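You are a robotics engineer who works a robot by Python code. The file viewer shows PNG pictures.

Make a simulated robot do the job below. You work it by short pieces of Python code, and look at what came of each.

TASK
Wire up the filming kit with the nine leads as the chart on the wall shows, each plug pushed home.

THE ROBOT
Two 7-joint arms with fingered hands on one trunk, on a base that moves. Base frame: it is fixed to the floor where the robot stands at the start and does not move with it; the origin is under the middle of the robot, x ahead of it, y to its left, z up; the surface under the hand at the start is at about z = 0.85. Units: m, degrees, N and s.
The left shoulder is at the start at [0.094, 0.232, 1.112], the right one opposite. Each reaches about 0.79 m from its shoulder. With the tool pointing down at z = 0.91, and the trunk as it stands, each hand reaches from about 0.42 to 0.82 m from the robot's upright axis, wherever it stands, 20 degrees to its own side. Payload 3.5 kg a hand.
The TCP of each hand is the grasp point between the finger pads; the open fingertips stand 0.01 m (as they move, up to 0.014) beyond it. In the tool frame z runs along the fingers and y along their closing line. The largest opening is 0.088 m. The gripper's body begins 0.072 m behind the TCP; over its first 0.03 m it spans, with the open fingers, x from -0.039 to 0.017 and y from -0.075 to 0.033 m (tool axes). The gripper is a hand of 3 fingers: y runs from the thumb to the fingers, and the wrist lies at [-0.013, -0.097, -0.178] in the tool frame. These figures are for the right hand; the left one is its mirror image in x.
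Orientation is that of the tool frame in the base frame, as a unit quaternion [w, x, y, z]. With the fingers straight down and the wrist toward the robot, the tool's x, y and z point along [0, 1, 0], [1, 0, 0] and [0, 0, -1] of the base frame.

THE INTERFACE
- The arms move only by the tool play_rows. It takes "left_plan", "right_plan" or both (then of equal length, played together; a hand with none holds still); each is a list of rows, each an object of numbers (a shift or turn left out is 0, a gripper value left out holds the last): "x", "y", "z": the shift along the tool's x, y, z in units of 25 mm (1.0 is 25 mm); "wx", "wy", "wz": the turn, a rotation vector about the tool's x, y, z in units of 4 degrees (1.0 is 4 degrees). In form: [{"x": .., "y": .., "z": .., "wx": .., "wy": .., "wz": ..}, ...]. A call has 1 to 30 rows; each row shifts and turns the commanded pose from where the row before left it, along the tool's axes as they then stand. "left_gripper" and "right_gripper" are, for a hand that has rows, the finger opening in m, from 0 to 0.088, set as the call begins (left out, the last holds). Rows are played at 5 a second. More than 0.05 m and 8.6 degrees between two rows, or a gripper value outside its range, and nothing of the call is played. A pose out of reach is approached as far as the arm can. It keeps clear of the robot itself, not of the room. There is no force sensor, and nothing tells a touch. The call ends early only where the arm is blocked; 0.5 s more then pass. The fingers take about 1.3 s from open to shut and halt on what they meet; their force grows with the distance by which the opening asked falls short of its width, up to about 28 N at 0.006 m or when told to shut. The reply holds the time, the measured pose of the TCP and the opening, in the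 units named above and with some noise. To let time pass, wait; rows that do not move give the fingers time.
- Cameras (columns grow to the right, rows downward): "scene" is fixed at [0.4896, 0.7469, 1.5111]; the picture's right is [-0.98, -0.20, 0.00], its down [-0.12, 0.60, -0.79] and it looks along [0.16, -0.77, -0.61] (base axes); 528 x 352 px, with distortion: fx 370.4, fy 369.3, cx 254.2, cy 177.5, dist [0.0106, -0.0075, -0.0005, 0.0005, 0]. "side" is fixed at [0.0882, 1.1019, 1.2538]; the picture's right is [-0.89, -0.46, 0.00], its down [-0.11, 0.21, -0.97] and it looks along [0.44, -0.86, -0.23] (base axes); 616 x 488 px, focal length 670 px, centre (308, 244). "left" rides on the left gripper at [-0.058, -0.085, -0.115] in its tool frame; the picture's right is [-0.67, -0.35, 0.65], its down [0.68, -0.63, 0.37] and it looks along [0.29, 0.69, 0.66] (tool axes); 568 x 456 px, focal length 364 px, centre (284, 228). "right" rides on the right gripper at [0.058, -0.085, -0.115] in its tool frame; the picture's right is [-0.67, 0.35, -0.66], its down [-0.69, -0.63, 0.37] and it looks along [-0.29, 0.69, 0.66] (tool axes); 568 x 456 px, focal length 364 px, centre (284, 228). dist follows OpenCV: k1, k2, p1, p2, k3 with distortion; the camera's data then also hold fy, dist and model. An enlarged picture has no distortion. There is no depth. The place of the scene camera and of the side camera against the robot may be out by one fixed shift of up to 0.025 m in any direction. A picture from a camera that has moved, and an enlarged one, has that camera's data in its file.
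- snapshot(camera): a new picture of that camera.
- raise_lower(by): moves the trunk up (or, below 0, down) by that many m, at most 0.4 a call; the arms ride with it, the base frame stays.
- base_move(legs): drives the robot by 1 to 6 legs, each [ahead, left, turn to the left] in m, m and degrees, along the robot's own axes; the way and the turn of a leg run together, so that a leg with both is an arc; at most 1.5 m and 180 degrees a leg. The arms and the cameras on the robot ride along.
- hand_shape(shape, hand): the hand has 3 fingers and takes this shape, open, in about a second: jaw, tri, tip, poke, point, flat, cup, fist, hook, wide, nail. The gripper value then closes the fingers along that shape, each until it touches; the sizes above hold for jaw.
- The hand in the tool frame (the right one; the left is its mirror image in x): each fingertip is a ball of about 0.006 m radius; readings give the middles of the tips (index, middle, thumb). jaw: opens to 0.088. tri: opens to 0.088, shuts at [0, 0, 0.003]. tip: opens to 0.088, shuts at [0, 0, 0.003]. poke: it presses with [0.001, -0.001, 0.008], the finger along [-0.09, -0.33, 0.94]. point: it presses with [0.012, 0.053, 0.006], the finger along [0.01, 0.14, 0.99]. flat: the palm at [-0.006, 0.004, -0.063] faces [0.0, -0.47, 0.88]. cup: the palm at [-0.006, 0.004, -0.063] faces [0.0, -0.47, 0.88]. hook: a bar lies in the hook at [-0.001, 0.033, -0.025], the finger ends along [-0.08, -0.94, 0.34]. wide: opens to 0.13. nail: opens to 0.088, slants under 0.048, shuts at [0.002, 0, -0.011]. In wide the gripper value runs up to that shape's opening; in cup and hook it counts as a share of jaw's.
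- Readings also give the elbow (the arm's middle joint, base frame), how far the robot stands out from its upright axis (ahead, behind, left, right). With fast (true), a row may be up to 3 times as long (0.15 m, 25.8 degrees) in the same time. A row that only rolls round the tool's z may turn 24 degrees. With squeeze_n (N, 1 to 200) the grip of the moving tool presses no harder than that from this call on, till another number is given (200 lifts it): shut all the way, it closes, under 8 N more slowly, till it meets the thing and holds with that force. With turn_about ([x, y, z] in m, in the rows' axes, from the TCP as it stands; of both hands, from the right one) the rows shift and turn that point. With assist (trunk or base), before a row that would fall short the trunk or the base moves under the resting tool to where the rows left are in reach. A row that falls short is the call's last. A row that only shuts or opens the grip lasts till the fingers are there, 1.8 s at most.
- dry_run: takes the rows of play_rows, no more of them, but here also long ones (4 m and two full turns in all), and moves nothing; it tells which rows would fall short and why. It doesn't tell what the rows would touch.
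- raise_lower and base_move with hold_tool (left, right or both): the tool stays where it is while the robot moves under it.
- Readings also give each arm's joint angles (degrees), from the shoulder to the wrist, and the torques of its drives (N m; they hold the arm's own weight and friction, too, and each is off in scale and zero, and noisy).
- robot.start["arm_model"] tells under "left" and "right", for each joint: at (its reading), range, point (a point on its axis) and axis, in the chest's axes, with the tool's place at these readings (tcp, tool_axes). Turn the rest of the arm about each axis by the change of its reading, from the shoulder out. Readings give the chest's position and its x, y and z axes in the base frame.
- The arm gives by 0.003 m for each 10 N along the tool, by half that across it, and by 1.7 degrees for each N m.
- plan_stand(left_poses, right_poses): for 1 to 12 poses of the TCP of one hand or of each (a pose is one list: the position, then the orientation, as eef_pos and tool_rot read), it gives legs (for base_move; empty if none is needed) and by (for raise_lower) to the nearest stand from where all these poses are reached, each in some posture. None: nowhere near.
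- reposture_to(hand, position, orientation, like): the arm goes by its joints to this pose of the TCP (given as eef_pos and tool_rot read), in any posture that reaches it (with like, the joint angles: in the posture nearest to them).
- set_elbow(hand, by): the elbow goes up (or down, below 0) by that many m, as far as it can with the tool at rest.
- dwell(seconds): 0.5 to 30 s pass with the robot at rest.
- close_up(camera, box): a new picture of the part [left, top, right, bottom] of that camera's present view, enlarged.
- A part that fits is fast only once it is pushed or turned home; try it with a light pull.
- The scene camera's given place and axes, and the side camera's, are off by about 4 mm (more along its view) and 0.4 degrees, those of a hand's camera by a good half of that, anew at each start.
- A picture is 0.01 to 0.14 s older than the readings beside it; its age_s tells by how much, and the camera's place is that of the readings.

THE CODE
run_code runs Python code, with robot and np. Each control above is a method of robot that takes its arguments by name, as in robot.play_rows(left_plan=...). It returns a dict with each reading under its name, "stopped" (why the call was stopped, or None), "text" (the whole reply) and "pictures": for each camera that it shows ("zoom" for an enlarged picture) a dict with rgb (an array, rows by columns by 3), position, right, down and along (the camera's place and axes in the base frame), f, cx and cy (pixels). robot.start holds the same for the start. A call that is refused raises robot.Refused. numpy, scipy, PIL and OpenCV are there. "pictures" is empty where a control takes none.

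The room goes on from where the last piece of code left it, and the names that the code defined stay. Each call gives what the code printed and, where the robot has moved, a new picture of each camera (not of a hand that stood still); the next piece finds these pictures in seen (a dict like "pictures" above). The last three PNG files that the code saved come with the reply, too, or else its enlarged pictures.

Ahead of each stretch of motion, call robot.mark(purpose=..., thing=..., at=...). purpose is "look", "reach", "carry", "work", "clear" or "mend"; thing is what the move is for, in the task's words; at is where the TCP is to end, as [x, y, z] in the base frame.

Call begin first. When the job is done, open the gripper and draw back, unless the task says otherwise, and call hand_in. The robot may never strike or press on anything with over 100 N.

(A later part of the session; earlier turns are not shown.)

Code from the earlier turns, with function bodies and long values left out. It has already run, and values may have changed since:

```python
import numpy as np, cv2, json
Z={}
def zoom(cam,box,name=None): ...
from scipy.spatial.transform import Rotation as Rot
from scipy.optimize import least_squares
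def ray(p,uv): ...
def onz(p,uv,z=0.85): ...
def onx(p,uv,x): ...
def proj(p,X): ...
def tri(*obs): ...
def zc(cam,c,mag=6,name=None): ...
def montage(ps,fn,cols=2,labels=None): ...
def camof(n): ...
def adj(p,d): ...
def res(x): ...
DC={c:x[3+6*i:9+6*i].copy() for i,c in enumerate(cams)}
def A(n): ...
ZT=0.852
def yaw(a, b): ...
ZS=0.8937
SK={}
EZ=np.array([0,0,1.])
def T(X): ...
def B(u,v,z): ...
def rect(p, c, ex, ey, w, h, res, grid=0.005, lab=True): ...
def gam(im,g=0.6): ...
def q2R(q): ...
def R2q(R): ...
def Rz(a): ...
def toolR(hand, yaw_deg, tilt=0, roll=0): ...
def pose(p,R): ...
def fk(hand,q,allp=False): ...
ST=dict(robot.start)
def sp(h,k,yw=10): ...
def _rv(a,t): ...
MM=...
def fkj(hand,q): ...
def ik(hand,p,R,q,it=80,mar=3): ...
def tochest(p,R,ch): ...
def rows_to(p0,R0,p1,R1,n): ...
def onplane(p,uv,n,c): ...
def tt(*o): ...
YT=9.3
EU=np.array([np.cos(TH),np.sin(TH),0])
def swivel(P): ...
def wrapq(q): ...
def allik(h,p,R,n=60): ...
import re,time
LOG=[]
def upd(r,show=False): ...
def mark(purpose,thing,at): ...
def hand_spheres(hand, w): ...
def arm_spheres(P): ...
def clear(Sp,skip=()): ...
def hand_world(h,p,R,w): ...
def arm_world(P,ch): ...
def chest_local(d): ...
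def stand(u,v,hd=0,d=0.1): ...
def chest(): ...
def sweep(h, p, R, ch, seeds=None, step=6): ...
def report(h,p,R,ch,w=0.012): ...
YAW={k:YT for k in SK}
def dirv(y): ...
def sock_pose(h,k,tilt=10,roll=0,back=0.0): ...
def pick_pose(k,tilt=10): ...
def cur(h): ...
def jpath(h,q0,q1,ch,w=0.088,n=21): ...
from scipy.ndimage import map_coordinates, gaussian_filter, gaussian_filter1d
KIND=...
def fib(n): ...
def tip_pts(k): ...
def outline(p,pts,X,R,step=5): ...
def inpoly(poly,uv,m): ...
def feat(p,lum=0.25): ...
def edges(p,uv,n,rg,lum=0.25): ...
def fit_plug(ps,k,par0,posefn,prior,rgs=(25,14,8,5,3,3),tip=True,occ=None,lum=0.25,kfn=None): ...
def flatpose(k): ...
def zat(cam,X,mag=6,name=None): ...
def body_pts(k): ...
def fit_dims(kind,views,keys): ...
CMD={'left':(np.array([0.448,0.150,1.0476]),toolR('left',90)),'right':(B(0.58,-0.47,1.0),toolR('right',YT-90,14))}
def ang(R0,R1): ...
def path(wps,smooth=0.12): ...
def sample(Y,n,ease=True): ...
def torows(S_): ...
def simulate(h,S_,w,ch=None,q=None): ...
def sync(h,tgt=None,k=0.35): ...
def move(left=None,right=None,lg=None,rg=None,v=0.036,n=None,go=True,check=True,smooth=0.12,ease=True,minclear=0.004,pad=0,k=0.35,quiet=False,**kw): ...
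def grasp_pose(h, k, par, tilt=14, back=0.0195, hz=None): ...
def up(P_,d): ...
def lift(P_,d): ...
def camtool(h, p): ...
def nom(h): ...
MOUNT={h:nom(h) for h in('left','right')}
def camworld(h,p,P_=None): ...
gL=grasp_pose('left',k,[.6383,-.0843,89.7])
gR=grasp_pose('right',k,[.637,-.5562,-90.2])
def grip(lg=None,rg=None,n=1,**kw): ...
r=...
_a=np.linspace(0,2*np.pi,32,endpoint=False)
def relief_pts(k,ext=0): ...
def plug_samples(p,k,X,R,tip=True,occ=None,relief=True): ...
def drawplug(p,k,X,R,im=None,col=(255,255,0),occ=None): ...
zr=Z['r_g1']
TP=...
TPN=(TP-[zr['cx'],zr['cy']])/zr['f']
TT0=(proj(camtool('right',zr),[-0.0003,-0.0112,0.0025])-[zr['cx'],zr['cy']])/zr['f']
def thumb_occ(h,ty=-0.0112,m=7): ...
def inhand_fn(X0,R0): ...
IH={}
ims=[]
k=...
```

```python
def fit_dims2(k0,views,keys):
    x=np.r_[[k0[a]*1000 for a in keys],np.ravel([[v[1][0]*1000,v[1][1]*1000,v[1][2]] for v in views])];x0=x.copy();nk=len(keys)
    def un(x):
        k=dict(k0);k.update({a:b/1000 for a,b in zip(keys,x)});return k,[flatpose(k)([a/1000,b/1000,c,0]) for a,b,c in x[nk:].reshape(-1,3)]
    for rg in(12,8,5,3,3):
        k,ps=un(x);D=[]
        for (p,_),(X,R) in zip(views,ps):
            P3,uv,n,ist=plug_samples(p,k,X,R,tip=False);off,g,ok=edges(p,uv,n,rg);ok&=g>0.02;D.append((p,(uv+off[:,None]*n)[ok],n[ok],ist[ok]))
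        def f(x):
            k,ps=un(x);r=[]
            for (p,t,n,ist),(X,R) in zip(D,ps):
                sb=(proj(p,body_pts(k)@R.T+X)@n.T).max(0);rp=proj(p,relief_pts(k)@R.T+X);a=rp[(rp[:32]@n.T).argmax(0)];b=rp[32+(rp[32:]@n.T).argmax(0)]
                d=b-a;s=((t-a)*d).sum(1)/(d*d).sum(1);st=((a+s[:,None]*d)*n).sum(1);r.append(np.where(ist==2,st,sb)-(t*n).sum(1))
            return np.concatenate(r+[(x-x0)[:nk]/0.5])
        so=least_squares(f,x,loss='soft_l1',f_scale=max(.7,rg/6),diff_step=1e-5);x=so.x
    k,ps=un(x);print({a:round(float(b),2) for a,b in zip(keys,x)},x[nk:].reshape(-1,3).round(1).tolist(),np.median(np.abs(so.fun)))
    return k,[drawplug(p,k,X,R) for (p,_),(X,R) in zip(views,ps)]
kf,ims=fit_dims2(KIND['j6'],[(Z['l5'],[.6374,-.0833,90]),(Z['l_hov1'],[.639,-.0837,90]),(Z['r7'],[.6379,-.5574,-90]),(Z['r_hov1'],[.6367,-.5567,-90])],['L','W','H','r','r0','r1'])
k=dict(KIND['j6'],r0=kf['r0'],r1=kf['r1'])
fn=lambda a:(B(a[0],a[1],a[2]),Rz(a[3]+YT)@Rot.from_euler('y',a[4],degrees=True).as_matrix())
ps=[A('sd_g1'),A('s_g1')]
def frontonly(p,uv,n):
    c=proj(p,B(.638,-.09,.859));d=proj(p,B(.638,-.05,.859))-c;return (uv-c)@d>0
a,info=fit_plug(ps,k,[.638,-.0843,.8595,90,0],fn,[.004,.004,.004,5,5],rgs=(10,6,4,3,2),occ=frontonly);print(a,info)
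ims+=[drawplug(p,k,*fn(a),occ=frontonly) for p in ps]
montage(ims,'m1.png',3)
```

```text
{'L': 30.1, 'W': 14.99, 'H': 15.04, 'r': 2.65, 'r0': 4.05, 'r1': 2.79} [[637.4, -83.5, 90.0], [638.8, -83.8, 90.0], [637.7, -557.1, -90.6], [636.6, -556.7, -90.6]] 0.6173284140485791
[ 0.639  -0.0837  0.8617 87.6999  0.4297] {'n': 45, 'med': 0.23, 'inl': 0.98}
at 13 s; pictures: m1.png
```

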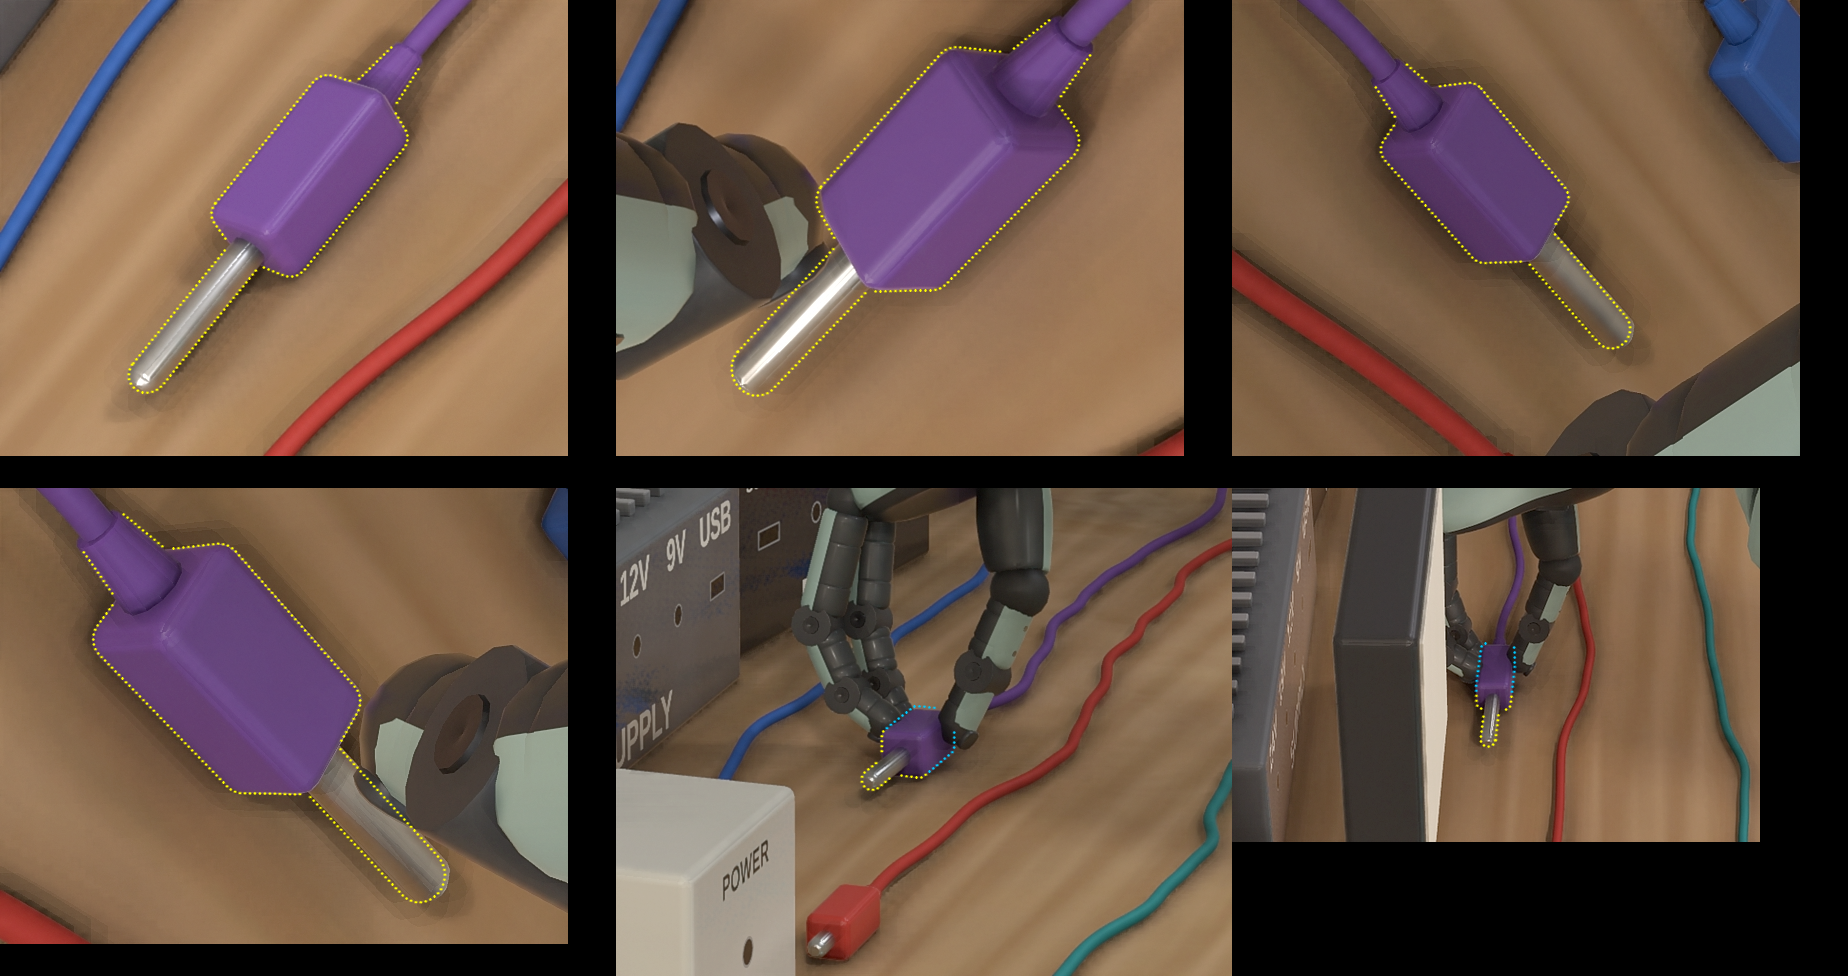

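```python
KIND['j6'].update(r=.0026)
for kk in KIND.values(): kk.update(r0=0.004,r1=0.0028)
BOXES={'mon':['mon_power','mon_video'],'su':['su_24','su_19','su_12','su_9','su_usb'],'mx':['mx_screen','mx_power','mx_sound','mx_cam'],'cam':['cam_video','cam_power'],'rec':['rec_power','rec_out','rec_mic'],'lamp':['lamp'],'mic':['mic']}
STYPE={k:'dc' for k in SK};STYPE.update(mon_video='hdmi',mx_screen='hdmi',mx_cam='hdmi',cam_video='hdmi',su_usb='usb',rec_power='usb',mx_sound='j3',rec_out='j3',rec_mic='j6',mic='j6')
BOXOF={s:b for b,l in BOXES.items() for s in l}
SOFF={s:0.038*((len(l)-1)/2-i) for b,l in BOXES.items() for i,s in enumerate(l)}
BP={}
for b,l in BOXES.items():
    c=T(np.mean([SK[s] for s in l],0));BP[b]=np.array([c[0],c[1],ZS,YAW[l[0]]-YT])
def face(b,bp=None):
    bp=BP[b] if bp is None else bp;n=dirv(bp[3]+YT);return B(*bp[:3]),n,np.cross(EZ,n)
def fpt(b,sz,bp=None):
    c,n,l=face(b,bp);sz=np.atleast_2d(sz);return np.squeeze(c+sz[:,:1]*l+sz[:,1:2]*EZ)
def sock(s): return fpt(BOXOF[s],[SOFF[s],0])
RES=0.00015
def frect(p,b,res=RES):
    c,n,l=face(b);w=0.038*len(BOXES[b])+0.05;h=0.096
    W,H=2*int(w/res/2),2*int(h/res/2);a,bb=np.meshgrid((np.arange(W)-W/2)*res,(np.arange(H)-H/2)*res)
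    X=c-a[...,None]*l-bb[...,None]*EZ;uv=proj(p,X.reshape(-1,3)).reshape(H,W,2).astype(np.float32)
    return cv2.remap(p['rgb'],uv[...,0],uv[...,1],cv2.INTER_CUBIC)
for c,h,b,nm,mag in[(None,'left','su','l_su',2.0),(None,'right','cam','r_camf',2.5)]: pass
ims=[frect(A('r1'),'mx'),frect(A('r4'),'mx'),frect(A('l1'),'su'),frect(A('l3'),'su'),frect(A('r9'),'cam'),frect(A('r8'),'rec'),frect(A('l2'),'mon'),frect(A('sd_rec'),'rec')]
montage([cv2.resize(gam(i),None,fx=.55,fy=.55,interpolation=cv2.INTER_AREA) for i in ims],'m1.png',2)
ims=[]
for n,s in[('r9','cam_video'),('r9','cam_power'),('r8','rec_power'),('r8','rec_out'),('l3','su_12'),('r5','mic'),('r2','rec_mic'),('l2','lamp')]:
    c,nn,l=face(BOXOF[s]);ims.append(gam(rect(A(n),sock(s),-l,-EZ,0.024,0.018,0.00006,grid=0.001)))
montage(ims,'m2.png',4)
```

```text
at 13 s; pictures: m1.png, m2.png
```

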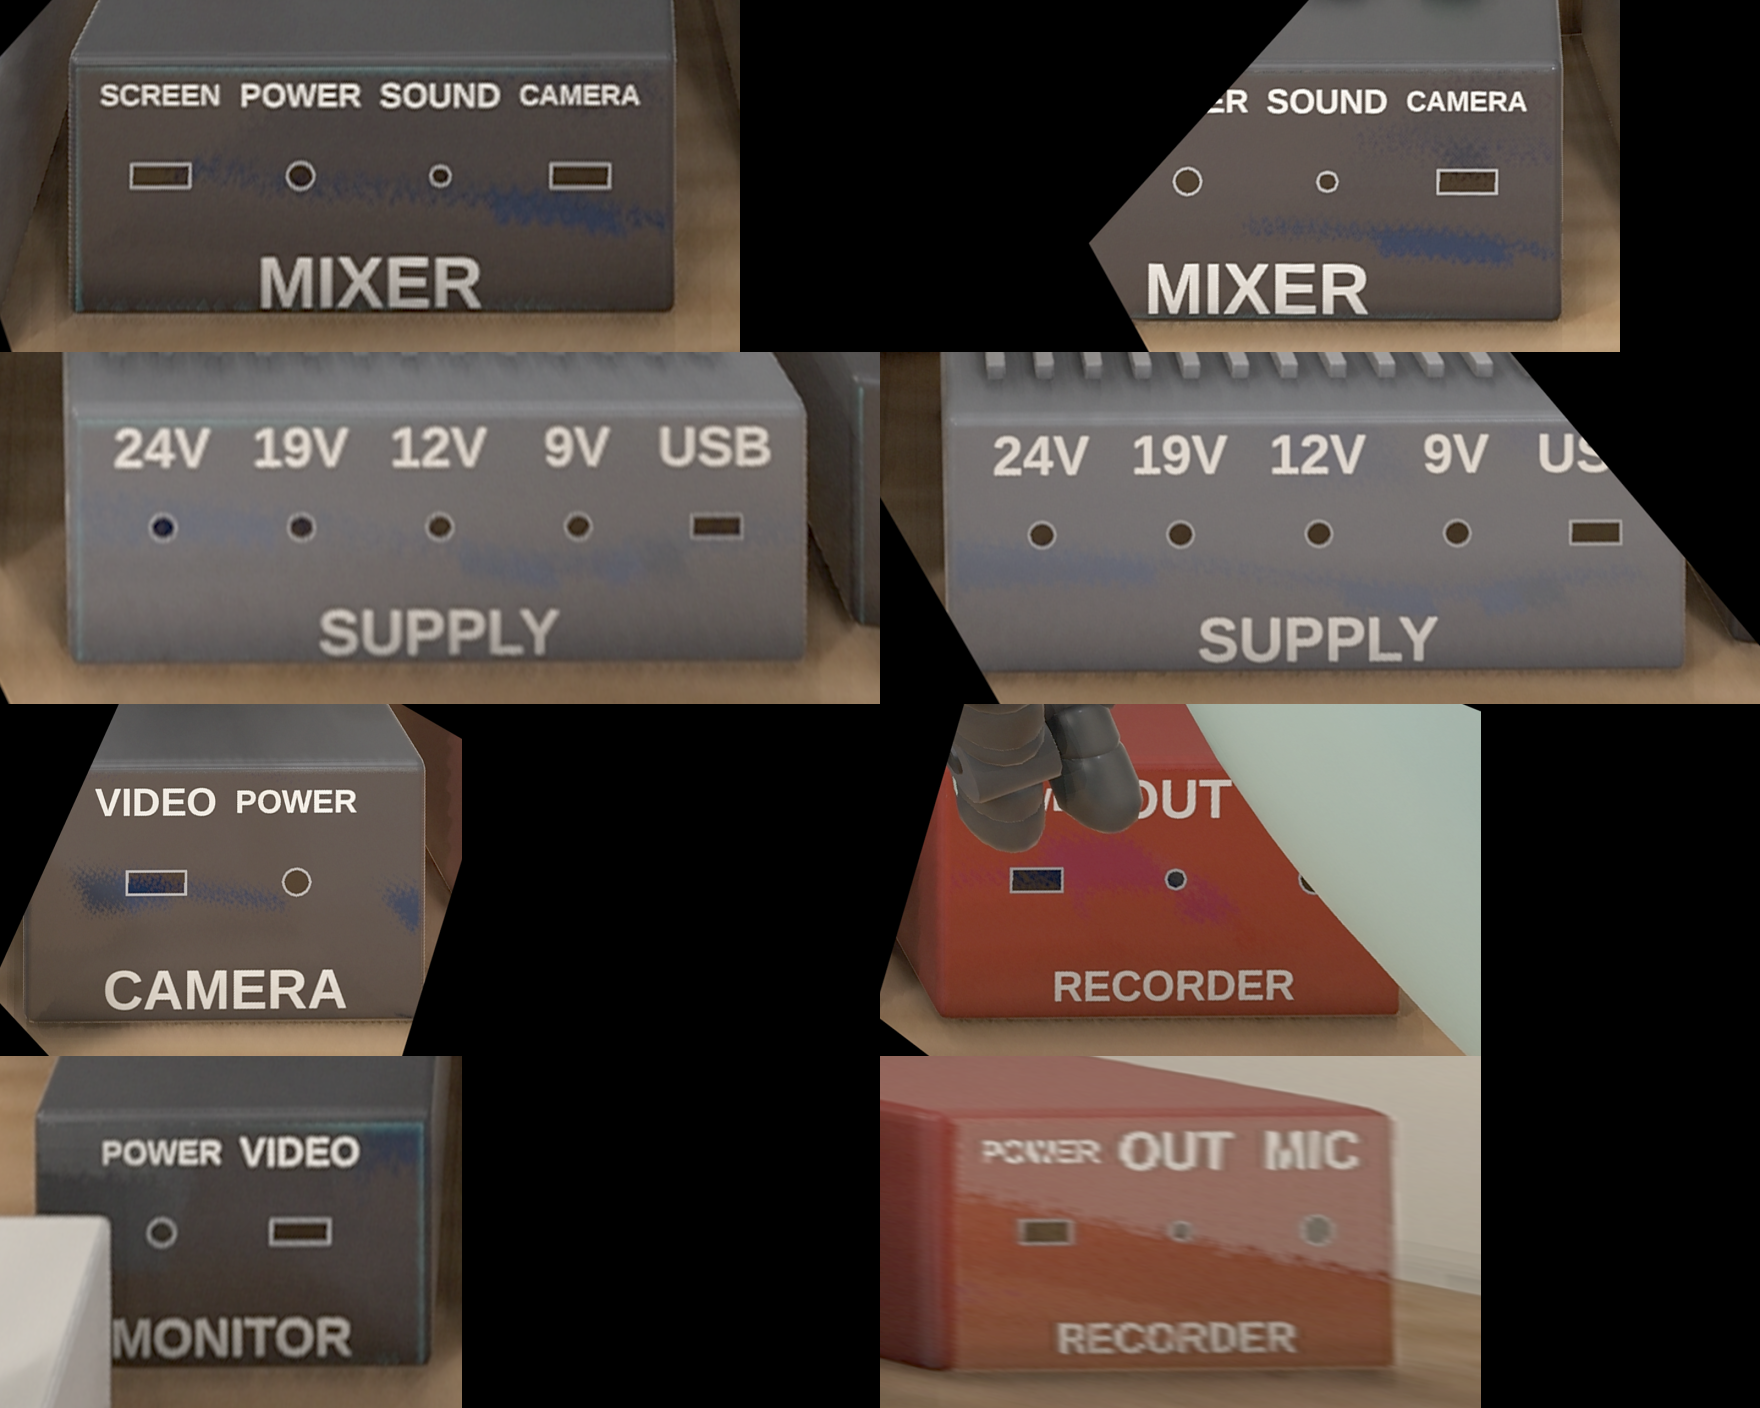

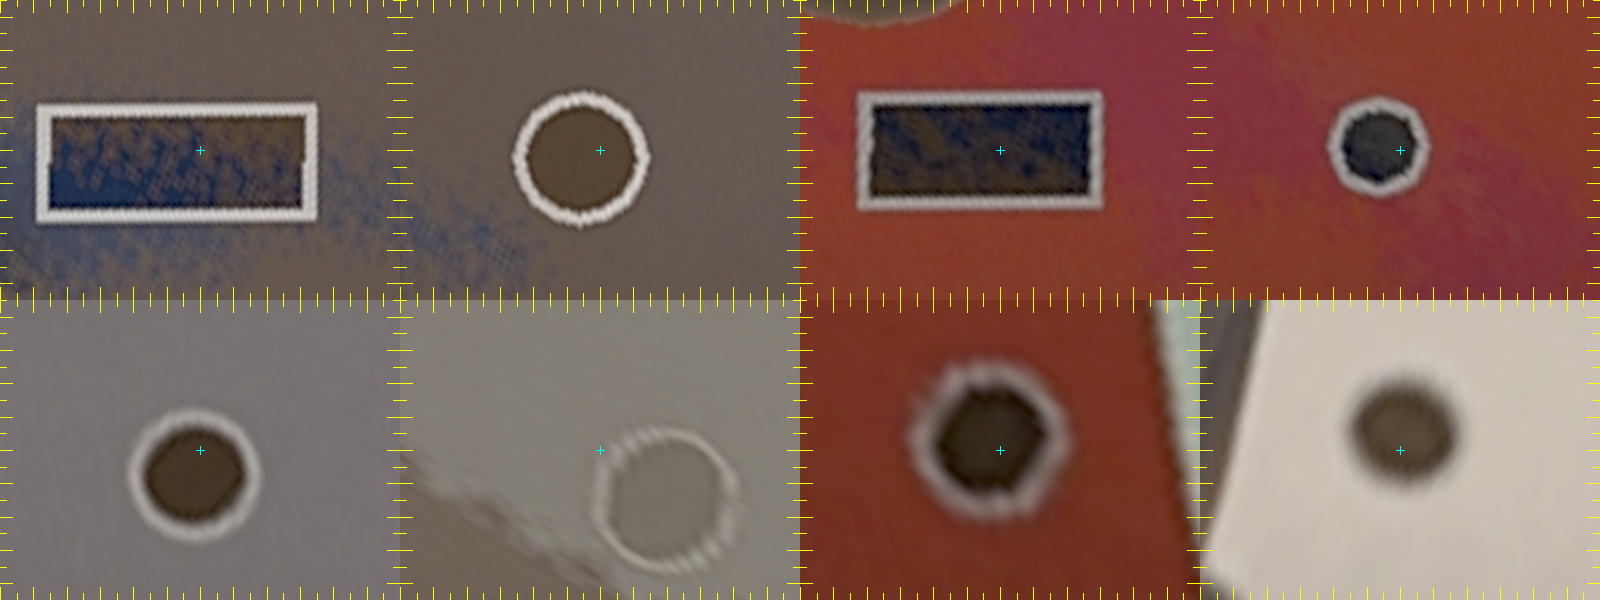

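```python
HOLE={'hdmi':(.015,.0055),'usb':(.013,.0055),'dc':(.0065,),'j3':(.0045,),'j6':(.00735,)}
def stempl(t,b):
    ss=4;hl=HOLE[t];w=hl[0]+0.005;h=hl[-1]+0.005;W,H=2*int(w/RES/2)+1,2*int(h/RES/2)+1
    x,y=np.meshgrid((np.arange(W*ss)-(W*ss-1)/2)*RES/ss,(np.arange(H*ss)-(H*ss-1)/2)*RES/ss)
    d=np.maximum(abs(x)-hl[0]/2,abs(y)-hl[1]/2) if len(hl)==2 else np.hypot(x,y)-hl[0]/2
    bg={'lamp':1.0,'su':0.45}.get(b,0.25);im=np.where(d<0,0.1,np.where(d<0.0008,0.9,bg))
    return gaussian_filter(im.reshape(H,ss,W,ss).mean((1,3)),1.2).astype(np.float32)
def grey(im): return gaussian_filter((im[...,1].astype(np.float32)*0.7+0.3*im[...,0])**0.8,1.0).astype(np.float32)
def match(G,t,sz,rg,guess=(0,0)):
    H,W=G.shape;cx=W/2-(sz[0]+guess[0])/RES;cy=H/2-(sz[1]+guess[1])/RES;th,tw=t.shape;r=int(rg/RES)
    x0=max(int(round(cx))-tw//2-r,0);y0=max(int(round(cy))-th//2-r,0);sub=G[y0:int(round(cy))+th//2+r+1,x0:int(round(cx))+tw//2+r+1]
    if sub.shape[0]<th+3 or sub.shape[1]<tw+3 or sub.std()<0.5: return None,0
    C=cv2.matchTemplate(sub,t,cv2.TM_CCOEFF_NORMED);j,i=np.unravel_index(C.argmax(),C.shape)
    if i in(0,C.shape[1]-1) or j in(0,C.shape[0]-1) or (sub[j:j+th,i:i+tw]==0).mean()>0.02: return None,0
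    di=0.5*(C[j,i-1]-C[j,i+1])/(C[j,i-1]-2*C[j,i]+C[j,i+1]);dj=0.5*(C[j-1,i]-C[j+1,i])/(C[j-1,i]-2*C[j,i]+C[j+1,i])
    return np.array([(W/2-(x0+i+di+tw//2))*RES,(H/2-(y0+j+dj+th//2))*RES]),float(C[j,i])
REF={b:[] for b in BOXES};FILLED=set()
def detect(p,b,rg=0.006,thr=0.62,text=True):
    G=grey(frect(p,b));out=[]
    for s in BOXES[b]:
        if s in FILLED: continue
        m,sc=match(G,stempl(STYPE[s],b),(SOFF[s],0),rg)
        if sc>thr: out.append((np.array([SOFF[s],0]),m,sc,s))
    if text:
        for sz,t in REF[b]:
            m,sc=match(G,t,sz,rg)
            if sc>0.85: out.append((np.array(sz),m,sc,'t'))
    if len(out)>2:
        D=np.array([o[1]-o[0] for o in out]);med=np.median(D,0);out=[o for o,d in zip(out,D) if np.linalg.norm(d-med)<0.0018]
    return [(sz,proj(p,fpt(b,m)),sc,nm,m-sz) for sz,m,sc,nm in out]
def avgpose(ps):
    return np.mean([a[0] for a in ps],0),Rot.from_matrix([a[1] for a in ps]).mean().as_matrix()
NOM={h:nom(h) for h in('left','right')}
def toolfrompic(h,p):
    Rc=Rot.from_matrix(np.c_[p['right'],p['down'],p['along']]).as_matrix();R=Rc@NOM[h][1].T;return np.array(p['position'])-R@NOM[h][0],R
def tag(p,cam,stop,st,cmd=None):
    p['cam']=cam;p['stop']=(cam,stop) if cam in('left','right') else cam
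    if cam in('left','right'): p['tool']=avgpose([toolfrompic(cam,p),(np.array(st[cam+'_eef_pos']),q2R(st[cam+'_tool_rot']))]+([cmd] if cmd else []))
    return p
def posed(p,dstop=None,mount=None,dc=None):
    if p['cam'] in('scene','side'):
        d=(DC[p['cam']] if dc is None else dc);return adj(p,d if dstop is None else d+dstop)
    x,R=p['tool'];pos,Rm=mount or MOUNT[p['cam']]
    if dstop is not None: x=x+dstop[:3];R=Rot.from_rotvec(dstop[3:]).as_matrix()@R
    q=dict(p);q['position']=x+R@pos;q['right'],q['down'],q['along']=(R@Rm).T;return q
zc('left',(300,110),2.2,'l_g2');zc('right',(350,100),2.2,'r_g2');zc('left',(140,385),4,'l_g3')
zc('side',(272,262),6,'sd_f1');zc('side',(215,292),6,'sd_f2')
stops={0:['r1','r2','r3','l1','l2','l_blue','l_red','l_pur','r_teal'],1:['l3','l4','l5','r4','r5','r6'],2:['r7','r8','r9'],3:['l_hov1','r_hov1'],4:['l_g1','r_g1','l_g2','r_g2','l_g3']}
sts={0:robot.start,1:LOG[0],2:LOG[1],3:LOG[2],4:LOG[4]}
for s,l in stops.items():
    for n in l: tag(Z[n],camof(n),s,sts[s])
for n in('sd_rec','sd1','sd_teal','sd_f1','sd_f2','sd_lamp','sd_cam'): tag(Z[n],'side',0,None)
OBS=[]
for n,bs in[('r1',['mx','cam']),('r2',['cam','rec']),('r3',['mic']),('l1',['su','mx']),('l2',['mon','lamp']),('l3',['su']),('r4',['mx','cam']),('r5',['mic']),('r8',['rec']),('r9',['cam']),('l_g2',['su','mx']),('r_g2',['cam','rec']),('sd_rec',['mx','cam','rec']),('sd1',['su','mx','rec']),('sd_teal',['lamp']),('sd_f1',['su','mx'])]:
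    for b in bs:
        d=detect(posed(Z[n]),b,rg=0.008);print(n,b,[(o[3],round(o[2],2),(o[4]*1000).round(1).tolist()) for o in d])
        OBS+=[(Z[n],b,o[0],o[1],o[3]) for o in d]
```

```text
r1 mx [('mx_screen', 0.95, [1.7, -0.9]), ('mx_power', 0.94, [1.6, -0.8]), ('mx_sound', 0.94, [1.4, -0.9]), ('mx_cam', 0.94, [1.3, -0.9])]
r1 cam [('cam_video', 0.93, [1.9, -1.4]), ('cam_power', 0.9, [1.9, -1.1])]
r2 cam [('cam_video', 0.94, [1.9, -1.4]), ('cam_power', 0.91, [1.9, -1.2])]
r2 rec [('rec_mic', 0.86, [2.6, -0.3])]
r3 mic [('mic', 0.8, [2.5, -0.2])]
l1 su [('su_24', 0.86, [-1.9, -0.2]), ('su_19', 0.89, [-1.7, -0.0]), ('su_12', 0.89, [-1.4, 0.1]), ('su_9', 0.89, [-1.3, 0.3]), ('su_usb', 0.91, [-1.1, 0.4])]
l1 mx [('mx_screen', 0.89, [-2.2, -0.7])]
l2 mon [('mon_power', 0.82, [-1.4, -0.5]), ('mon_video', 0.87, [-1.2, -0.2])]
l2 lamp [('lamp', 0.98, [-1.4, 0.3])]
l3 su [('su_24', 0.95, [-1.4, -2.1]), ('su_19', 0.94, [-1.2, -1.9]), ('su_12', 0.95, [-0.9, -1.7]), ('su_9', 0.94, [-0.7, -1.4]), ('su_usb', 0.98, [-0.4, -1.2])]
r4 mx [('mx_power', 0.97, [0.5, -1.3]), ('mx_sound', 0.96, [0.3, -1.3]), ('mx_cam', 0.98, [0.2, -1.3])]
r4 cam [('cam_video', 0.98, [0.7, -1.8]), ('cam_power', 0.96, [0.6, -1.6])]
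r5 mic [('mic', 0.78, [0.7, -1.2])]
r8 rec [('rec_power', 0.91, [2.6, -0.8]), ('rec_out', 0.93, [2.7, -0.7])]
r9 cam [('cam_video', 0.95, [2.7, -1.4]), ('cam_power', 0.96, [2.5, -1.2])]
l_g2 su [('su_usb', 0.97, [-0.6, -2.9])]
l_g2 mx []
r_g2 cam []
r_g2 rec [('rec_power', 0.69, [4.2, -0.6])]
sd_rec mx [('mx_screen', 0.94, [-2.2, -0.4]), ('mx_power', 0.88, [-2.1, -0.3]), ('mx_sound', 0.89, [-2.2, -0.3]), ('mx_cam', 0.93, [-1.9, -0.2])]
sd_rec cam [('cam_power', 0.75, [-3.3, -0.5])]
sd_rec rec [('rec_power', 0.84, [-1.3, 0.0]), ('rec_mic', 0.78, [0.6, 0.5])]
sd1 su [('su_19', 0.8, [0.9, 0.2]), ('su_12', 0.81, [1.2, 0.4]), ('su_9', 0.77, [1.7, 0.5]), ('su_usb', 0.86, [1.7, 0.7])]
sd1 mx [('mx_screen', 0.8, [-1.7, -0.2]), ('mx_power', 0.71, [-1.8, -0.1]), ('mx_sound', 0.7, [-1.6, 0.1]), ('mx_cam', 0.74, [-1.3, 0.1])]
sd1 rec []
sd_teal lamp [('lamp', 0.99, [0.9, -0.6])]
sd_f1 su [('su_19', 0.92, [0.3, -0.0]), ('su_12', 0.92, [0.7, 0.1]), ('su_9', 0.91, [1.1, 0.3]), ('su_usb', 0.94, [1.1, 0.3])]
sd_f1 mx [('mx_screen', 0.95, [-2.2, -0.4]), ('mx_power', 0.72, [-2.1, -0.3])]
at 13 s; pictures: 153_zoom.png, 154_zoom.png, 155_zoom.png
```

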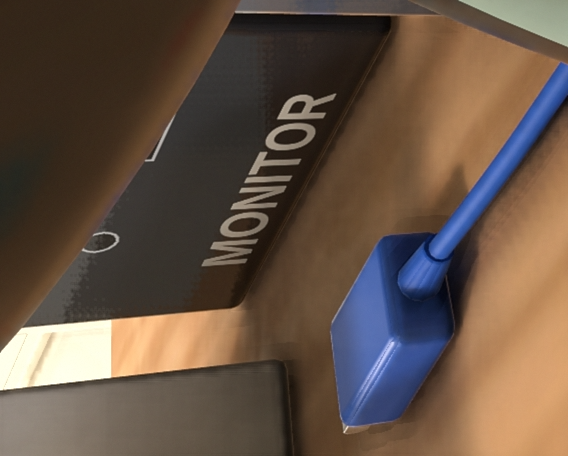

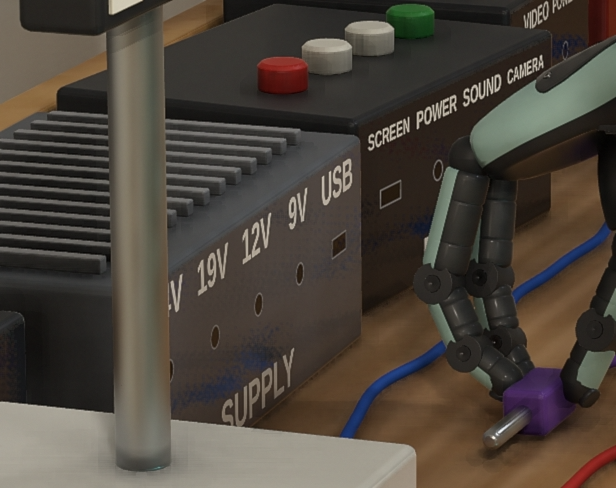

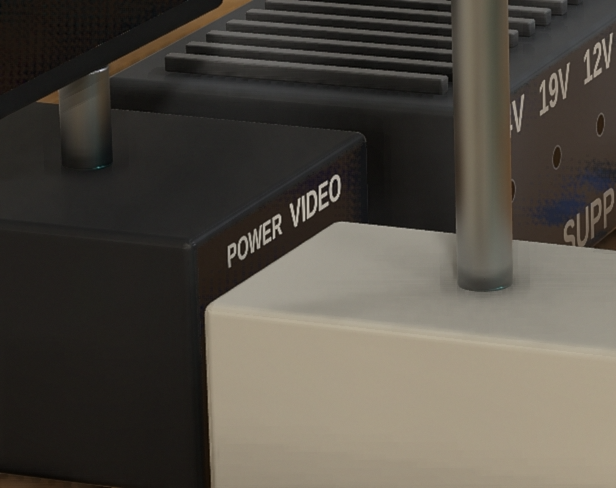

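```python
for n in('s1','s2','s3','s_pink2'): tag(Z[n],'scene',0,None)
for n in('sd_wyo','sd_pg','sd_far1','sd_far2'): tag(Z[n],'side',0,None)
LM={};LOBS=[]
def plug_obs(name,kind,par,pics,rgs=(14,8,5,3,3)):
    k=KIND[kind];LM[name]=[np.array(par[:2]),k['H']/2]
    for n in pics:
        p=posed(Z[n]);a,info=fit_plug([p],k,list(par)+[0],flatpose(k),[.005,.005,3,1e-5],rgs=rgs,tip=False,occ=None)
        X,R=flatpose(k)(a);c=X-0.015*R[:,0];print(name,n,a[:3],info)
        if info['inl']>0.7: LOBS.append((Z[n],name,proj(p,c)));LM[name][0]=T(c)[:2]
_ps=plug_samples
def plug_samples(p,k,X,R,tip=True,occ=None,relief=False): return _ps(p,k,X,R,tip,occ,relief)
plug_obs('purL','j6',[.638,-.0838,90],['l_pur','l5','l_hov1','sd_pg','s3'])
plug_obs('purR','j6',[.637,-.557,-90],['r7','r_hov1','sd_far1','s3'])
plug_obs('tealR','hdmi',[.5375,-.449,-90],['r_teal','r6','sd_far1','s3'])
plug_obs('blueL','hdmi',[.683,.084,90],['l_blue','l4','l_g3'])
plug_obs('redL','dc',[.609,.076,90],['l_red','l4','sd_teal','s2'])
plug_obs('tealL','hdmi',[.541,.243,90],['sd_teal','s2'])
plug_obs('orL','dc',[.329,.247,90],['sd_wyo','s2'])
plug_obs('yelL','dc',[.368,.10,90],['sd_wyo','s2'])
def global_ba(verbose=True):
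    global ZT,ZS
    stp=sorted({o[0]['stop'] for o in OBS+LOBS if isinstance(o[0]['stop'],tuple)});bl=sorted({o[1] for o in OBS});ll=sorted({o[1] for o in LOBS})
    grp={}
    for o in OBS: grp.setdefault((id(o[0]),o[1]),[]).append(o)
    grp=[(g[0][0],g[0][1],np.array([o[2] for o in g]),np.array([o[3] for o in g])) for g in grp.values()]
    n1=27;n2=n1+6*len(stp);n3=n2+3*len(bl);n4=n3+2*len(ll)
    def un(x):
        mt={h:(NOM[h][0]+x[15+6*i:18+6*i],Rot.from_rotvec(x[18+6*i:21+6*i]).as_matrix()@NOM[h][1]) for i,h in enumerate(('left','right'))}
        dc={c:x[3+6*i:9+6*i]+np.r_[x[:3],0,0,0] for i,c in enumerate(('scene','side'))}
        ds={s:x[n1+6*i:n1+6*i+6] for i,s in enumerate(stp)};bp={b:np.array([x[n2+3*i],x[n2+3*i+1],x[n4],x[n2+3*i+2]*100]) for i,b in enumerate(bl)}
        return mt,dc,ds,bp,{l:x[n3+2*i:n3+2*i+2] for i,l in enumerate(ll)}
    s6=lambda a,b:np.r_[[a]*3,[np.radians(b)]*3]
    pri=np.r_[[.015]*3,s6(.003,.3),s6(.003,.3),s6(.0015,.17),s6(.0015,.17),np.tile(s6(.0006,.11),len(stp))]
    def f(x):
        mt,dc,ds,bp,lm=un(x);r=[x[:n2]/pri,[(x[n4]-x[n4+1]-0.0385)/0.001]];C={}
        def cam(p):
            if id(p) not in C: C[id(p)]=posed(p,ds.get(p['stop']),mt.get(p['cam']),dc.get(p['cam']))
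            return C[id(p)]
        for p,b,sz,uv in grp: r.append((np.atleast_2d(proj(cam(p),fpt(b,sz,bp[b])))-uv).ravel()/0.6)
        for p,l,uv in LOBS: r.append((proj(cam(p),B(*lm[l],x[n4+1]+LM[l][1]))-uv)/1.0)
        r.append([(bp[b][3]-BP[b][3])/(0.4 if len(BOXES[b])==1 else 2) for b in bl]);r.append([(bp[b][0]-BP[b][0])/0.01 for b in bl])
        return np.concatenate(r)
    x0=np.zeros(n4+2);x0[:3]=[0.001,-0.008,-0.014];x0[n2:n3]=np.ravel([[BP[b][0],BP[b][1],BP[b][3]/100] for b in bl]);x0[n3:n4]=np.ravel([LM[l][0] for l in ll]);x0[n4:]=ZS,ZT
    so=least_squares(f,x0,x_scale=0.002,loss='soft_l1');mt,dc,ds,bp,lm=un(so.x);sd=np.sqrt(np.diag(np.linalg.inv(so.jac.T@so.jac)))
    MOUNT.update(mt);DC.update(dc);BP.update(bp);ZS,ZT=so.x[n4:];DS.update(ds)
    for l in lm: LM[l][0]=lm[l]
    print('cost',round(so.cost,1),'n',len(so.fun),'ZS,ZT',so.x[n4:],sd[n4:])
    if verbose:
        for i,h in enumerate(('left','right')): print(h,'mount mm',(so.x[15+6*i:18+6*i]*1000).round(2),'+-',(sd[15+6*i:18+6*i]*1000).round(2),np.degrees(so.x[18+6*i:21+6*i]).round(2))
        for c in dc: print(c,(dc[c][:3]*1000).round(1),np.degrees(dc[c][3:]).round(2))
        for b in bp: print(b,bp[b])
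        print({s:(ds[s][:3]*1000).round(1).tolist() for s in ds})
DS={}
global_ba()
```

```text
purL l_pur [ 0.6385 -0.084  89.8562] {'n': 82, 'med': 0.19, 'inl': 0.98}
purL l5 [ 0.6374 -0.0831 90.2893] {'n': 98, 'med': 0.43, 'inl': 1.0}
purL l_hov1 [ 0.6382 -0.0841 88.7066] {'n': 102, 'med': 0.58, 'inl': 0.74}
purL sd_pg [ 0.6388 -0.0879 90.602 ] {'n': 27, 'med': 0.1, 'inl': 1.0}
purL s3 [ 0.6383 -0.0864 89.3435] {'n': 10, 'med': 0.25, 'inl': 1.0}
purR r7 [  0.6375  -0.5567 -90.4452] {'n': 89, 'med': 0.78, 'inl': 0.97}
purR r_hov1 [  0.637   -0.5561 -90.6795] {'n': 126, 'med': 0.99, 'inl': 0.75}
purR sd_far1 [  0.6398  -0.5689 -89.2081] {'n': 23, 'med': 0.35, 'inl': 1.0}
purR s3 [  0.6376  -0.5571 -89.3598] {'n': 3, 'med': 0.3, 'inl': 1.0}
tealR r_teal [  0.5388  -0.4483 -90.3086] {'n': 79, 'med': 0.76, 'inl': 0.96}
tealR r6 [  0.5384  -0.4493 -90.1033] {'n': 92, 'med': 0.61, 'inl': 0.97}
tealR sd_far1 [  0.54    -0.4598 -90.6775] {'n': 23, 'med': 0.42, 'inl': 0.91}
tealR s3 [  0.5392  -0.4494 -90.8274] {'n': 3, 'med': 0.45, 'inl': 1.0}
blueL l_blue [ 0.6823  0.0837 91.9644] {'n': 65, 'med': 0.36, 'inl': 1.0}
blueL l4 [ 0.6805  0.0839 92.3111] {'n': 63, 'med': 0.45, 'inl': 0.92}
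blueL l_g3 [ 0.681   0.0786 89.3036] {'n': 53, 'med': 0.46, 'inl': 0.77}
redL l_red [ 0.6091  0.0764 89.8809] {'n': 46, 'med': 0.18, 'inl': 0.91}
redL l4 [ 0.6081  0.0766 90.0124] {'n': 68, 'med': 0.9, 'inl': 0.59}
redL sd_teal [ 0.6099  0.0728 89.1512] {'n': 34, 'med': 0.5, 'inl': 0.97}
redL s2 [ 0.6092  0.0761 88.6254] {'n': 7, 'med': 0.44, 'inl': 1.0}
tealL sd_teal [ 0.5426  0.2441 89.5619] {'n': 45, 'med': 0.27, 'inl': 0.98}
tealL s2 [ 0.5426  0.2447 89.6204] {'n': 15, 'med': 0.19, 'inl': 1.0}
orL sd_wyo [ 0.3303  0.2473 92.3981] {'n': 41, 'med': 0.39, 'inl': 0.98}
orL s2 [ 0.3307  0.2487 91.5466] {'n': 16, 'med': 0.23, 'inl': 0.94}
yelL sd_wyo [ 0.3688  0.1004 93.1275] {'n': 33, 'med': 0.25, 'inl': 1.0}
yelL s2 [ 0.368  0.1   90.   ] {'n': 9, 'med': 0.64, 'inl': 0.78}
cost 14.7 n 262 ZS,ZT [0.8907 0.8509] [0.0015 0.0015]
left mount mm [ 1.42 -1.19 -0.61] +- [1.48 1.37 1.37] [ 0.06  0.26 -0.11]
right mount mm [-0.15  0.56  2.64] +- [1.18 1.29 1.64] [ 0.01  0.04 -0.03]
scene [  0.4  -0.5 -16.8] [ 0.04 -0.24 -0.32]
side [ -0.   -3.4 -12.4] [0.07 0.19 0.16]
cam [ 0.7439 -0.4366  0.8907  0.3369]
lamp [0.5943 0.1815 0.8907 0.    ]
mic [ 0.5015 -0.7025  0.8907  0.    ]
mon [0.7408 0.1186 0.8907 0.2804]
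mx [ 0.7247 -0.2686  0.8907 -6.6279]
rec [ 0.7446 -0.5804  0.8907  0.3751]
su [ 0.7231 -0.067   0.8907  1.1526]
{('left', 0): [0.1, -0.1, -0.5], ('left', 1): [0.0, 0.1, 0.3], ('left', 3): [-0.0, 0.2, 0.2], ('left', 4): [-0.2, -0.2, 0.1], ('right', 0): [0.0, -0.1, -0.2], ('right', 1): [0.1, 0.9, 0.3], ('right', 2): [0.1, 0.1, -0.3], ('right', 3): [0.1, -0.1, 0.1], ('right', 4): [-0.1, -0.8, 0.0]}
at 13 s; pictures: none, as the robot has not moved
```

```python
for s in SK: SK[s]=sock(s);YAW[s]=BP[BOXOF[s]][3]+YT
def robot_tf():
    x,y,hd=ST['robot x, y, heading'];t=T(np.array([x,y,0]));return t[0],t[1],hd-YT
def leg_to(u,v,hd,frm=None):
    # one arc leg (constant twist) that ends at the given stand
    u0,v0,h0=frm or robot_tf();d=Rz(-h0)@np.array([u-u0,v-v0,0]);th=np.radians(hd-h0)
    V=np.eye(2) if abs(th)<1e-6 else np.array([[np.sin(th),-(1-np.cos(th))],[1-np.cos(th),np.sin(th)]])/th
    a=np.linalg.solve(V,d[:2]);return [float(a[0]),float(a[1]),float(hd-h0)]
def arc(leg,s,frm=None):
    u0,v0,h0=frm or robot_tf();th=np.radians(leg[2]*s)
    V=np.eye(2) if abs(th)<1e-6 else np.array([[np.sin(th),-(1-np.cos(th))],[1-np.cos(th),np.sin(th)]])/th
    d=Rz(h0)[:2,:2]@V@(np.array(leg[:2])*s);return u0+d[0],v0+d[1],h0+leg[2]*s
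TRD=0.1
def sim_base(leg,poses,qs,hold=('left','right'),w=0.01,n=8,frm=None):
    out={}
    for h in poses:
        q=np.array(qs[h]);hc=[];ac=[];mg=[];em=0;ch0=stand(*arc(leg,0,frm),TRD);loc=tochest(*poses[h],ch0)
        for s in np.linspace(0,1,n+1):
            ch=stand(*arc(leg,s,frm),TRD);P_=poses[h] if h in hold else (ch[1]@loc[0]+ch[0],ch[1]@loc[1])
            q,e,P=ik(h,*tochest(*P_,ch),q,mar=1);em=max(em,e);hc.append(clear(hand_world(h,*P_,w),('table',)));ac.append(clear(arm_world(P,ch)));m=np.minimum(q-MM[h]['lo'],MM[h]['hi']-q);mg.append((round(float(m.min())),int(m.argmin())+1))
        print(' base:',h,'hand',min(hc),'arm',min(ac),'margin',min(mg),f'ikerr {em:.4f}',q.round(0),f'sw {swivel(P):.0f}','end',T(P_[0]));out[h]=(q,P_)
    return out
def sim_path(h,wps,q,ch,w=0.01,n=16):
    S_=sample(path(wps)[0],n);t=simulate(h,S_,w,ch,q)[0];print(' ',t);q=np.array(q)
    for p,R in S_: q=ik(h,*tochest(p,R,ch),q,mar=1)[0]
    return q
mL=(B(0.57,-0.23,0.99),toolR('left',YT+10,14));mR=(B(0.53,-0.46,0.985),toolR('right',YT-10,14))
wL=[lift(CMD['left'],0.05),mL];wR=[lift(CMD['right'],0.05),mR]
qs={'left':sim_path('left',[CMD['left']]+wL,ST['left_joint angles'],chest()),'right':sim_path('right',[CMD['right']]+wR,ST['right_joint angles'],chest())}
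for h,a,b in[('left',mL,mR),('right',mR,mL)]: print(h,'sees other at',proj(camworld(h,seen[h],a),b[0]+0.03*EU))
for S1 in[(0.015,-0.26,-38),(0.01,-0.26,-43)]:
    leg=leg_to(*S1);print(leg,[np.round(arc(leg,s),3).tolist() for s in(.25,.5,.75,1)]);o=sim_base(leg,{'left':mL,'right':mR},qs);ch=stand(*S1)
    sim_path('left',[mL,(B(.62,-.55,.95),toolR('left',YT,14)),sock_pose('left','rec_mic',14,0,0.04),sock_pose('left','rec_mic',14)],o['left'][0],ch)
    sim_path('right',[mR,(B(.42,-.62,.95),toolR('right',YT-5,14,-20)),sock_pose('right','mic',14,-28,0.04),sock_pose('right','mic',14,-28)],o['right'][0],ch)
```

```text
left: hand (0.0417, 'supply', 6, 0) arm (0.0982, 'table', 1, 16) joint margin (40, 1, 3) ikerr 0.0001 end [123.  25. -56.  69. 107. -89.  24.] sw -93
  right: hand (0.0671, 'rec', 6, 0) arm (0.1156, 'michead', 12, 16) joint margin (1, 5, 14) ikerr 0.0002 end [  99.   86.  -49.   71.  163. -112.  -39.] sw 108
left sees other at [232.8662  36.6314]
right sees other at [390.6474 114.2425]
[0.11806437833694258, -0.2364327093034569, -28.799999999999997] [[0.017, -0.063, -16.4], [0.025, -0.129, -23.6], [0.024, -0.195, -30.8], [0.015, -0.26, -38.0]]
 base: left hand (0.1495, 'mixerB', 0) arm (0.0514, 'panel', 5) margin (10, 2) ikerr 0.0001 [ 94. 137. -51. 127. 147. -69.  -6.] sw -91 end [ 0.57 -0.23  0.99]
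 base: right hand (0.104, 'michead', 49) arm (0.0532, 'sidewall', 5) margin (1, 5) ikerr 0.0001 [123.  23. -57.  65. 138. -91. -23.] sw 93 end [ 0.53  -0.46   0.985]
  left: hand (0.0024, 'rec', 0, 16) arm (0.0393, 'lens', 12, 16) joint margin (10, 2, 0) ikerr 0.0001 end [103.  40. -43.  48.  98. -84.  -7.] sw -117
  right: hand (0.002, 'mic', 0, 16) arm (-0.0567, 'sidewall', 5, 12) joint margin (21, 5, 8) ikerr 0.0002 end [ 112.   42.  -62.   72.  133. -111.  -43.] sw 95
[0.12422229790720547, -0.2342141007116054, -33.8] [[0.018, -0.063, -17.65], [0.025, -0.129, -26.1], [0.022, -0.195, -34.55], [0.01, -0.26, -43.0]]
 base: left hand (0.1495, 'mixerB', 0) arm (0.0472, 'panel', 5) margin (2, 2) ikerr 0.0002 [ 98. 145. -58. 127. 150. -71. -10.] sw -94 end [ 0.57 -0.23  0.99]
 base: right hand (0.104, 'michead', 49) arm (0.0728, 'sidewall', 5) margin (1, 5) ikerr 0.0002 [127.  13. -56.  52. 140. -93. -29.] sw 92 end [ 0.53  -0.46   0.985]
  left: hand (0.0024, 'rec', 0, 16) arm (0.0377, 'lens', 12, 16) joint margin (2, 2, 0) ikerr 0.0002 end [ 99.  51. -43.  57. 101. -84.  -3.] sw -116
  right: hand (0.002, 'mic', 0, 16) arm (-0.0377, 'sidewall', 5, 12) joint margin (22, 5, 6) ikerr 0.0001 end [ 115.   31.  -62.   60.  132. -112.  -48.] sw 94
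at 13 s; pictures: none, as the robot has not moved
```

```python
mL=(B(0.58,-0.28,0.985),toolR('left',YT+25,14));mR=(B(0.52,-0.51,0.975),toolR('right',YT-50,14))
wL=[lift(CMD['left'],0.05),mL];wR=[lift(CMD['right'],0.05),mR]
qs={'left':sim_path('left',[CMD['left']]+wL,ST['left_joint angles'],chest()),'right':sim_path('right',[CMD['right']]+wR,ST['right_joint angles'],chest())}
for S1 in[(0.02,-0.21,-46),(0.02,-0.20,-50),(0.01,-0.22,-50)]:
    leg=leg_to(*S1);print(S1,np.round(leg,3),[np.round(arc(leg,s),3).tolist() for s in(.25,.5,.75)]);o=sim_base(leg,{'left':mL,'right':mR},qs);ch=stand(*S1)
    sim_path('left',[mL,(B(.62,-.55,.95),toolR('left',YT,14)),sock_pose('left','rec_mic',14,0,0.04),sock_pose('left','rec_mic',14)],o['left'][0],ch)
    sim_path('right',[mR,(B(.44,-.64,.93),toolR('right',YT-15,14,-25)),sock_pose('right','mic',14,-32,0.038),sock_pose('right','mic',14,-32,-0.01)],o['right'][0],ch)
```

```text
left: hand (0.0417, 'supply', 6, 0) arm (0.1009, 'table', 1, 0) joint margin (36, 2, 16) ikerr 0.0001 end [129.  13. -61.  52. 101. -88.  35.] sw -86
  right: hand (0.0671, 'rec', 6, 0) arm (0.13, 'table', 4, 0) joint margin (24, 5, 16) ikerr 0.0002 end [112. 102. -73.  87. 140. -79. -19.] sw 96
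(0.02, -0.21, -46) [  0.116  -0.182 -36.8  ] [[0.019, -0.05, -18.4], [0.028, -0.103, -27.6], [0.028, -0.157, -36.8]]
 base: left hand (0.131, 'mixerC', 0) arm (0.0508, 'panel', 5) margin (12, 4) ikerr 0.0001 [107. 125. -55. 132. 126. -84.  42.] sw -96 end [ 0.58  -0.28   0.985]
 base: right hand (0.1279, 'michead', 47) arm (0.0639, 'sidewall', 5) margin (23, 5) ikerr 0.0001 [131.  30. -74.  74. 123. -70.   5.] sw 74 end [ 0.52  -0.51   0.975]
  left: hand (0.0024, 'rec', 0, 16) arm (0.0387, 'lens', 12, 16) joint margin (12, 4, 0) ikerr 0.0002 end [105.  50. -56.  50. 105. -77.  -5.] sw -105
  right: hand (-0.0065, 'mic', 1, 16) arm (0.0177, 'sidewall', 5, 12) joint margin (25, 5, 9) ikerr 0.0001 end [ 120.   26.  -70.   46.  134. -108.  -62.] sw 87
(0.02, -0.2, -50) [  0.118  -0.169 -40.8  ] [[0.02, -0.047, -19.4], [0.029, -0.098, -29.6], [0.029, -0.149, -39.8]]
 base: left hand (0.131, 'mixerC', 0) arm (0.0477, 'panel', 5) margin (11, 4) ikerr 0.0002 [109. 130. -58. 133. 127. -85.  41.] sw -99 end [ 0.58  -0.28   0.985]
 base: right hand (0.1279, 'michead', 47) arm (0.0809, 'sidewall', 5) margin (23, 5) ikerr 0.0002 [131.  23. -73.  66. 126. -71.  -1.] sw 74 end [ 0.52  -0.51   0.975]
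  left: hand (0.0024, 'rec', 0, 16) arm (0.038, 'lens', 12, 16) joint margin (11, 4, 0) ikerr 0.0002 end [104.  57. -58.  54. 107. -76.  -3.] sw -102
  right: hand (-0.0065, 'mic', 1, 16) arm (0.0457, 'sidewall', 5, 12) joint margin (24, 4, 16) ikerr 0.0001 end [ 124.   13.  -69.   26.  134. -110.  -72.] sw 88
(0.01, -0.22, -50) [  0.119  -0.192 -40.8  ] [[0.019, -0.053, -19.4], [0.026, -0.109, -29.6], [0.023, -0.165, -39.8]]
 base: left hand (0.131, 'mixerC', 0) arm (0.0522, 'panel', 5) margin (12, 4) ikerr 0.0002 [108. 135. -59. 132. 128. -82.  34.] sw -99 end [ 0.58  -0.28   0.985]
 base: right hand (0.1279, 'michead', 47) arm (0.0728, 'sidewall', 5) margin (23, 5) ikerr 0.0002 [132.  20. -73.  64. 125. -71.   0.] sw 73 end [ 0.52  -0.51   0.975]
  left: hand (0.0024, 'rec', 0, 16) arm (0.0384, 'lens', 12, 16) joint margin (12, 4, 0) ikerr 0.0002 end [103.  61. -59.  57. 109. -75.  -4.] sw -101
  right: hand (-0.0065, 'mic', 1, 16) arm (0.0353, 'sidewall', 5, 12) joint margin (21, 4, 16) ikerr 0.0001 end [ 125.   10.  -68.   23.  133. -110.  -71.] sw 87
at 13 s; pictures: none, as the robot has not moved
```

```python
for hd in(-30,-60,30):
  for du in (0,0.075):
    Rr=Rz(hd);o=np.array([du,0,0])
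    for rr in(0.74,):
        Ls=[pose(o+Rr@np.array([rr,0.23,1.0]),Rr@toolR('left',90))];Rs=[pose(o+Rr@np.array([rr,-0.23,1.0]),Rr@toolR('right',-90))]
        print(hd,du,robot.plan_stand(left_poses=Ls,right_poses=Rs)['text'].replace('\n',' '))
```

```text
-30 0 legs: [[0.075, -0.375, 0.0]] by: 0.0
-30 0.075 legs: [[0.0, -0.225, 0.0], [0.0, 0.0, -30.0]] by: 0.0
-60 0 legs: [[0.0, -0.3, 0.0], [0.0, 0.0, -30.0]] by: 0.0
-60 0.075 legs: [[0.0, -0.375, 0.0], [0.0, 0.0, -30.0]] by: 0.0
30 0 legs: [[0.225, 0.6, 0.0]] by: 0.1
30 0.075 legs: [[0.3, 0.6, 0.0]] by: 0.1
at 13 s; pictures: scene, side
```

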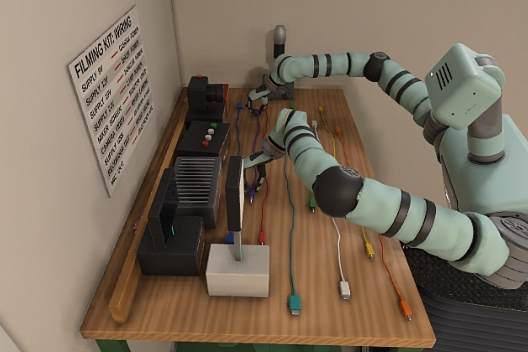

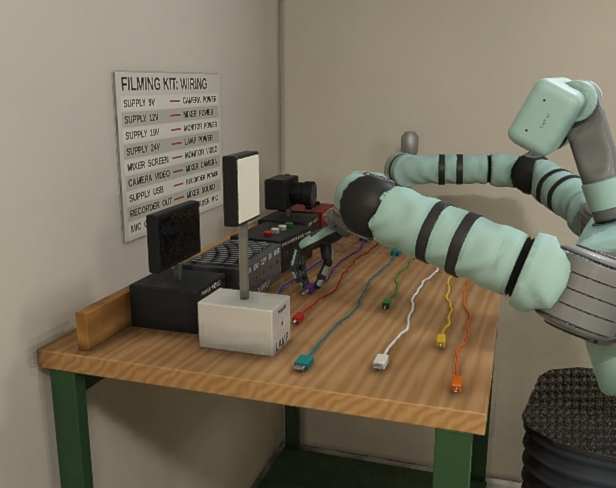

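```python
acc={};t0=time.time()
for v in np.arange(-0.6,0.21,0.1):
  for u in(0.66,0.72,0.76,0.80):
    for h in('left','right'):
        o=robot.plan_stand(**{h+'_poses':[pose(B(u,v,0.96),toolR(h,YT))]})
        if o['legs']:
            x=sum(l[0] for l in o['legs']);y=sum(l[1] for l in o['legs']);hd=sum(l[2] for l in o['legs']);t=T(np.array([x,y,0]))
            if -0.6<t[1]<0.25: acc.setdefault(hd-YT,set()).add((round(float(t[0]),3),round(float(t[1]),2)))
    if time.time()-t0>100: break
for hd in sorted(acc): print(round(hd,1),sorted(acc[hd])[::-1][:6])
```

```text
-99.3 [(0.038, -0.23)]
-69.3 [(0.001, -0.46), (0.0, 0.0), (-0.012, -0.07), (-0.036, -0.22)]
-9.3 [(0.024, 0.15)]
5.7 [(0.026, -0.31), (0.013, -0.38)]
20.7 [(-0.012, -0.07)]
50.7 [(-0.024, -0.15)]
80.7 [(0.038, -0.23), (0.026, -0.31), (0.013, -0.38), (0.001, -0.46), (0.0, 0.0)]
at 13 s; pictures: scene, side
```

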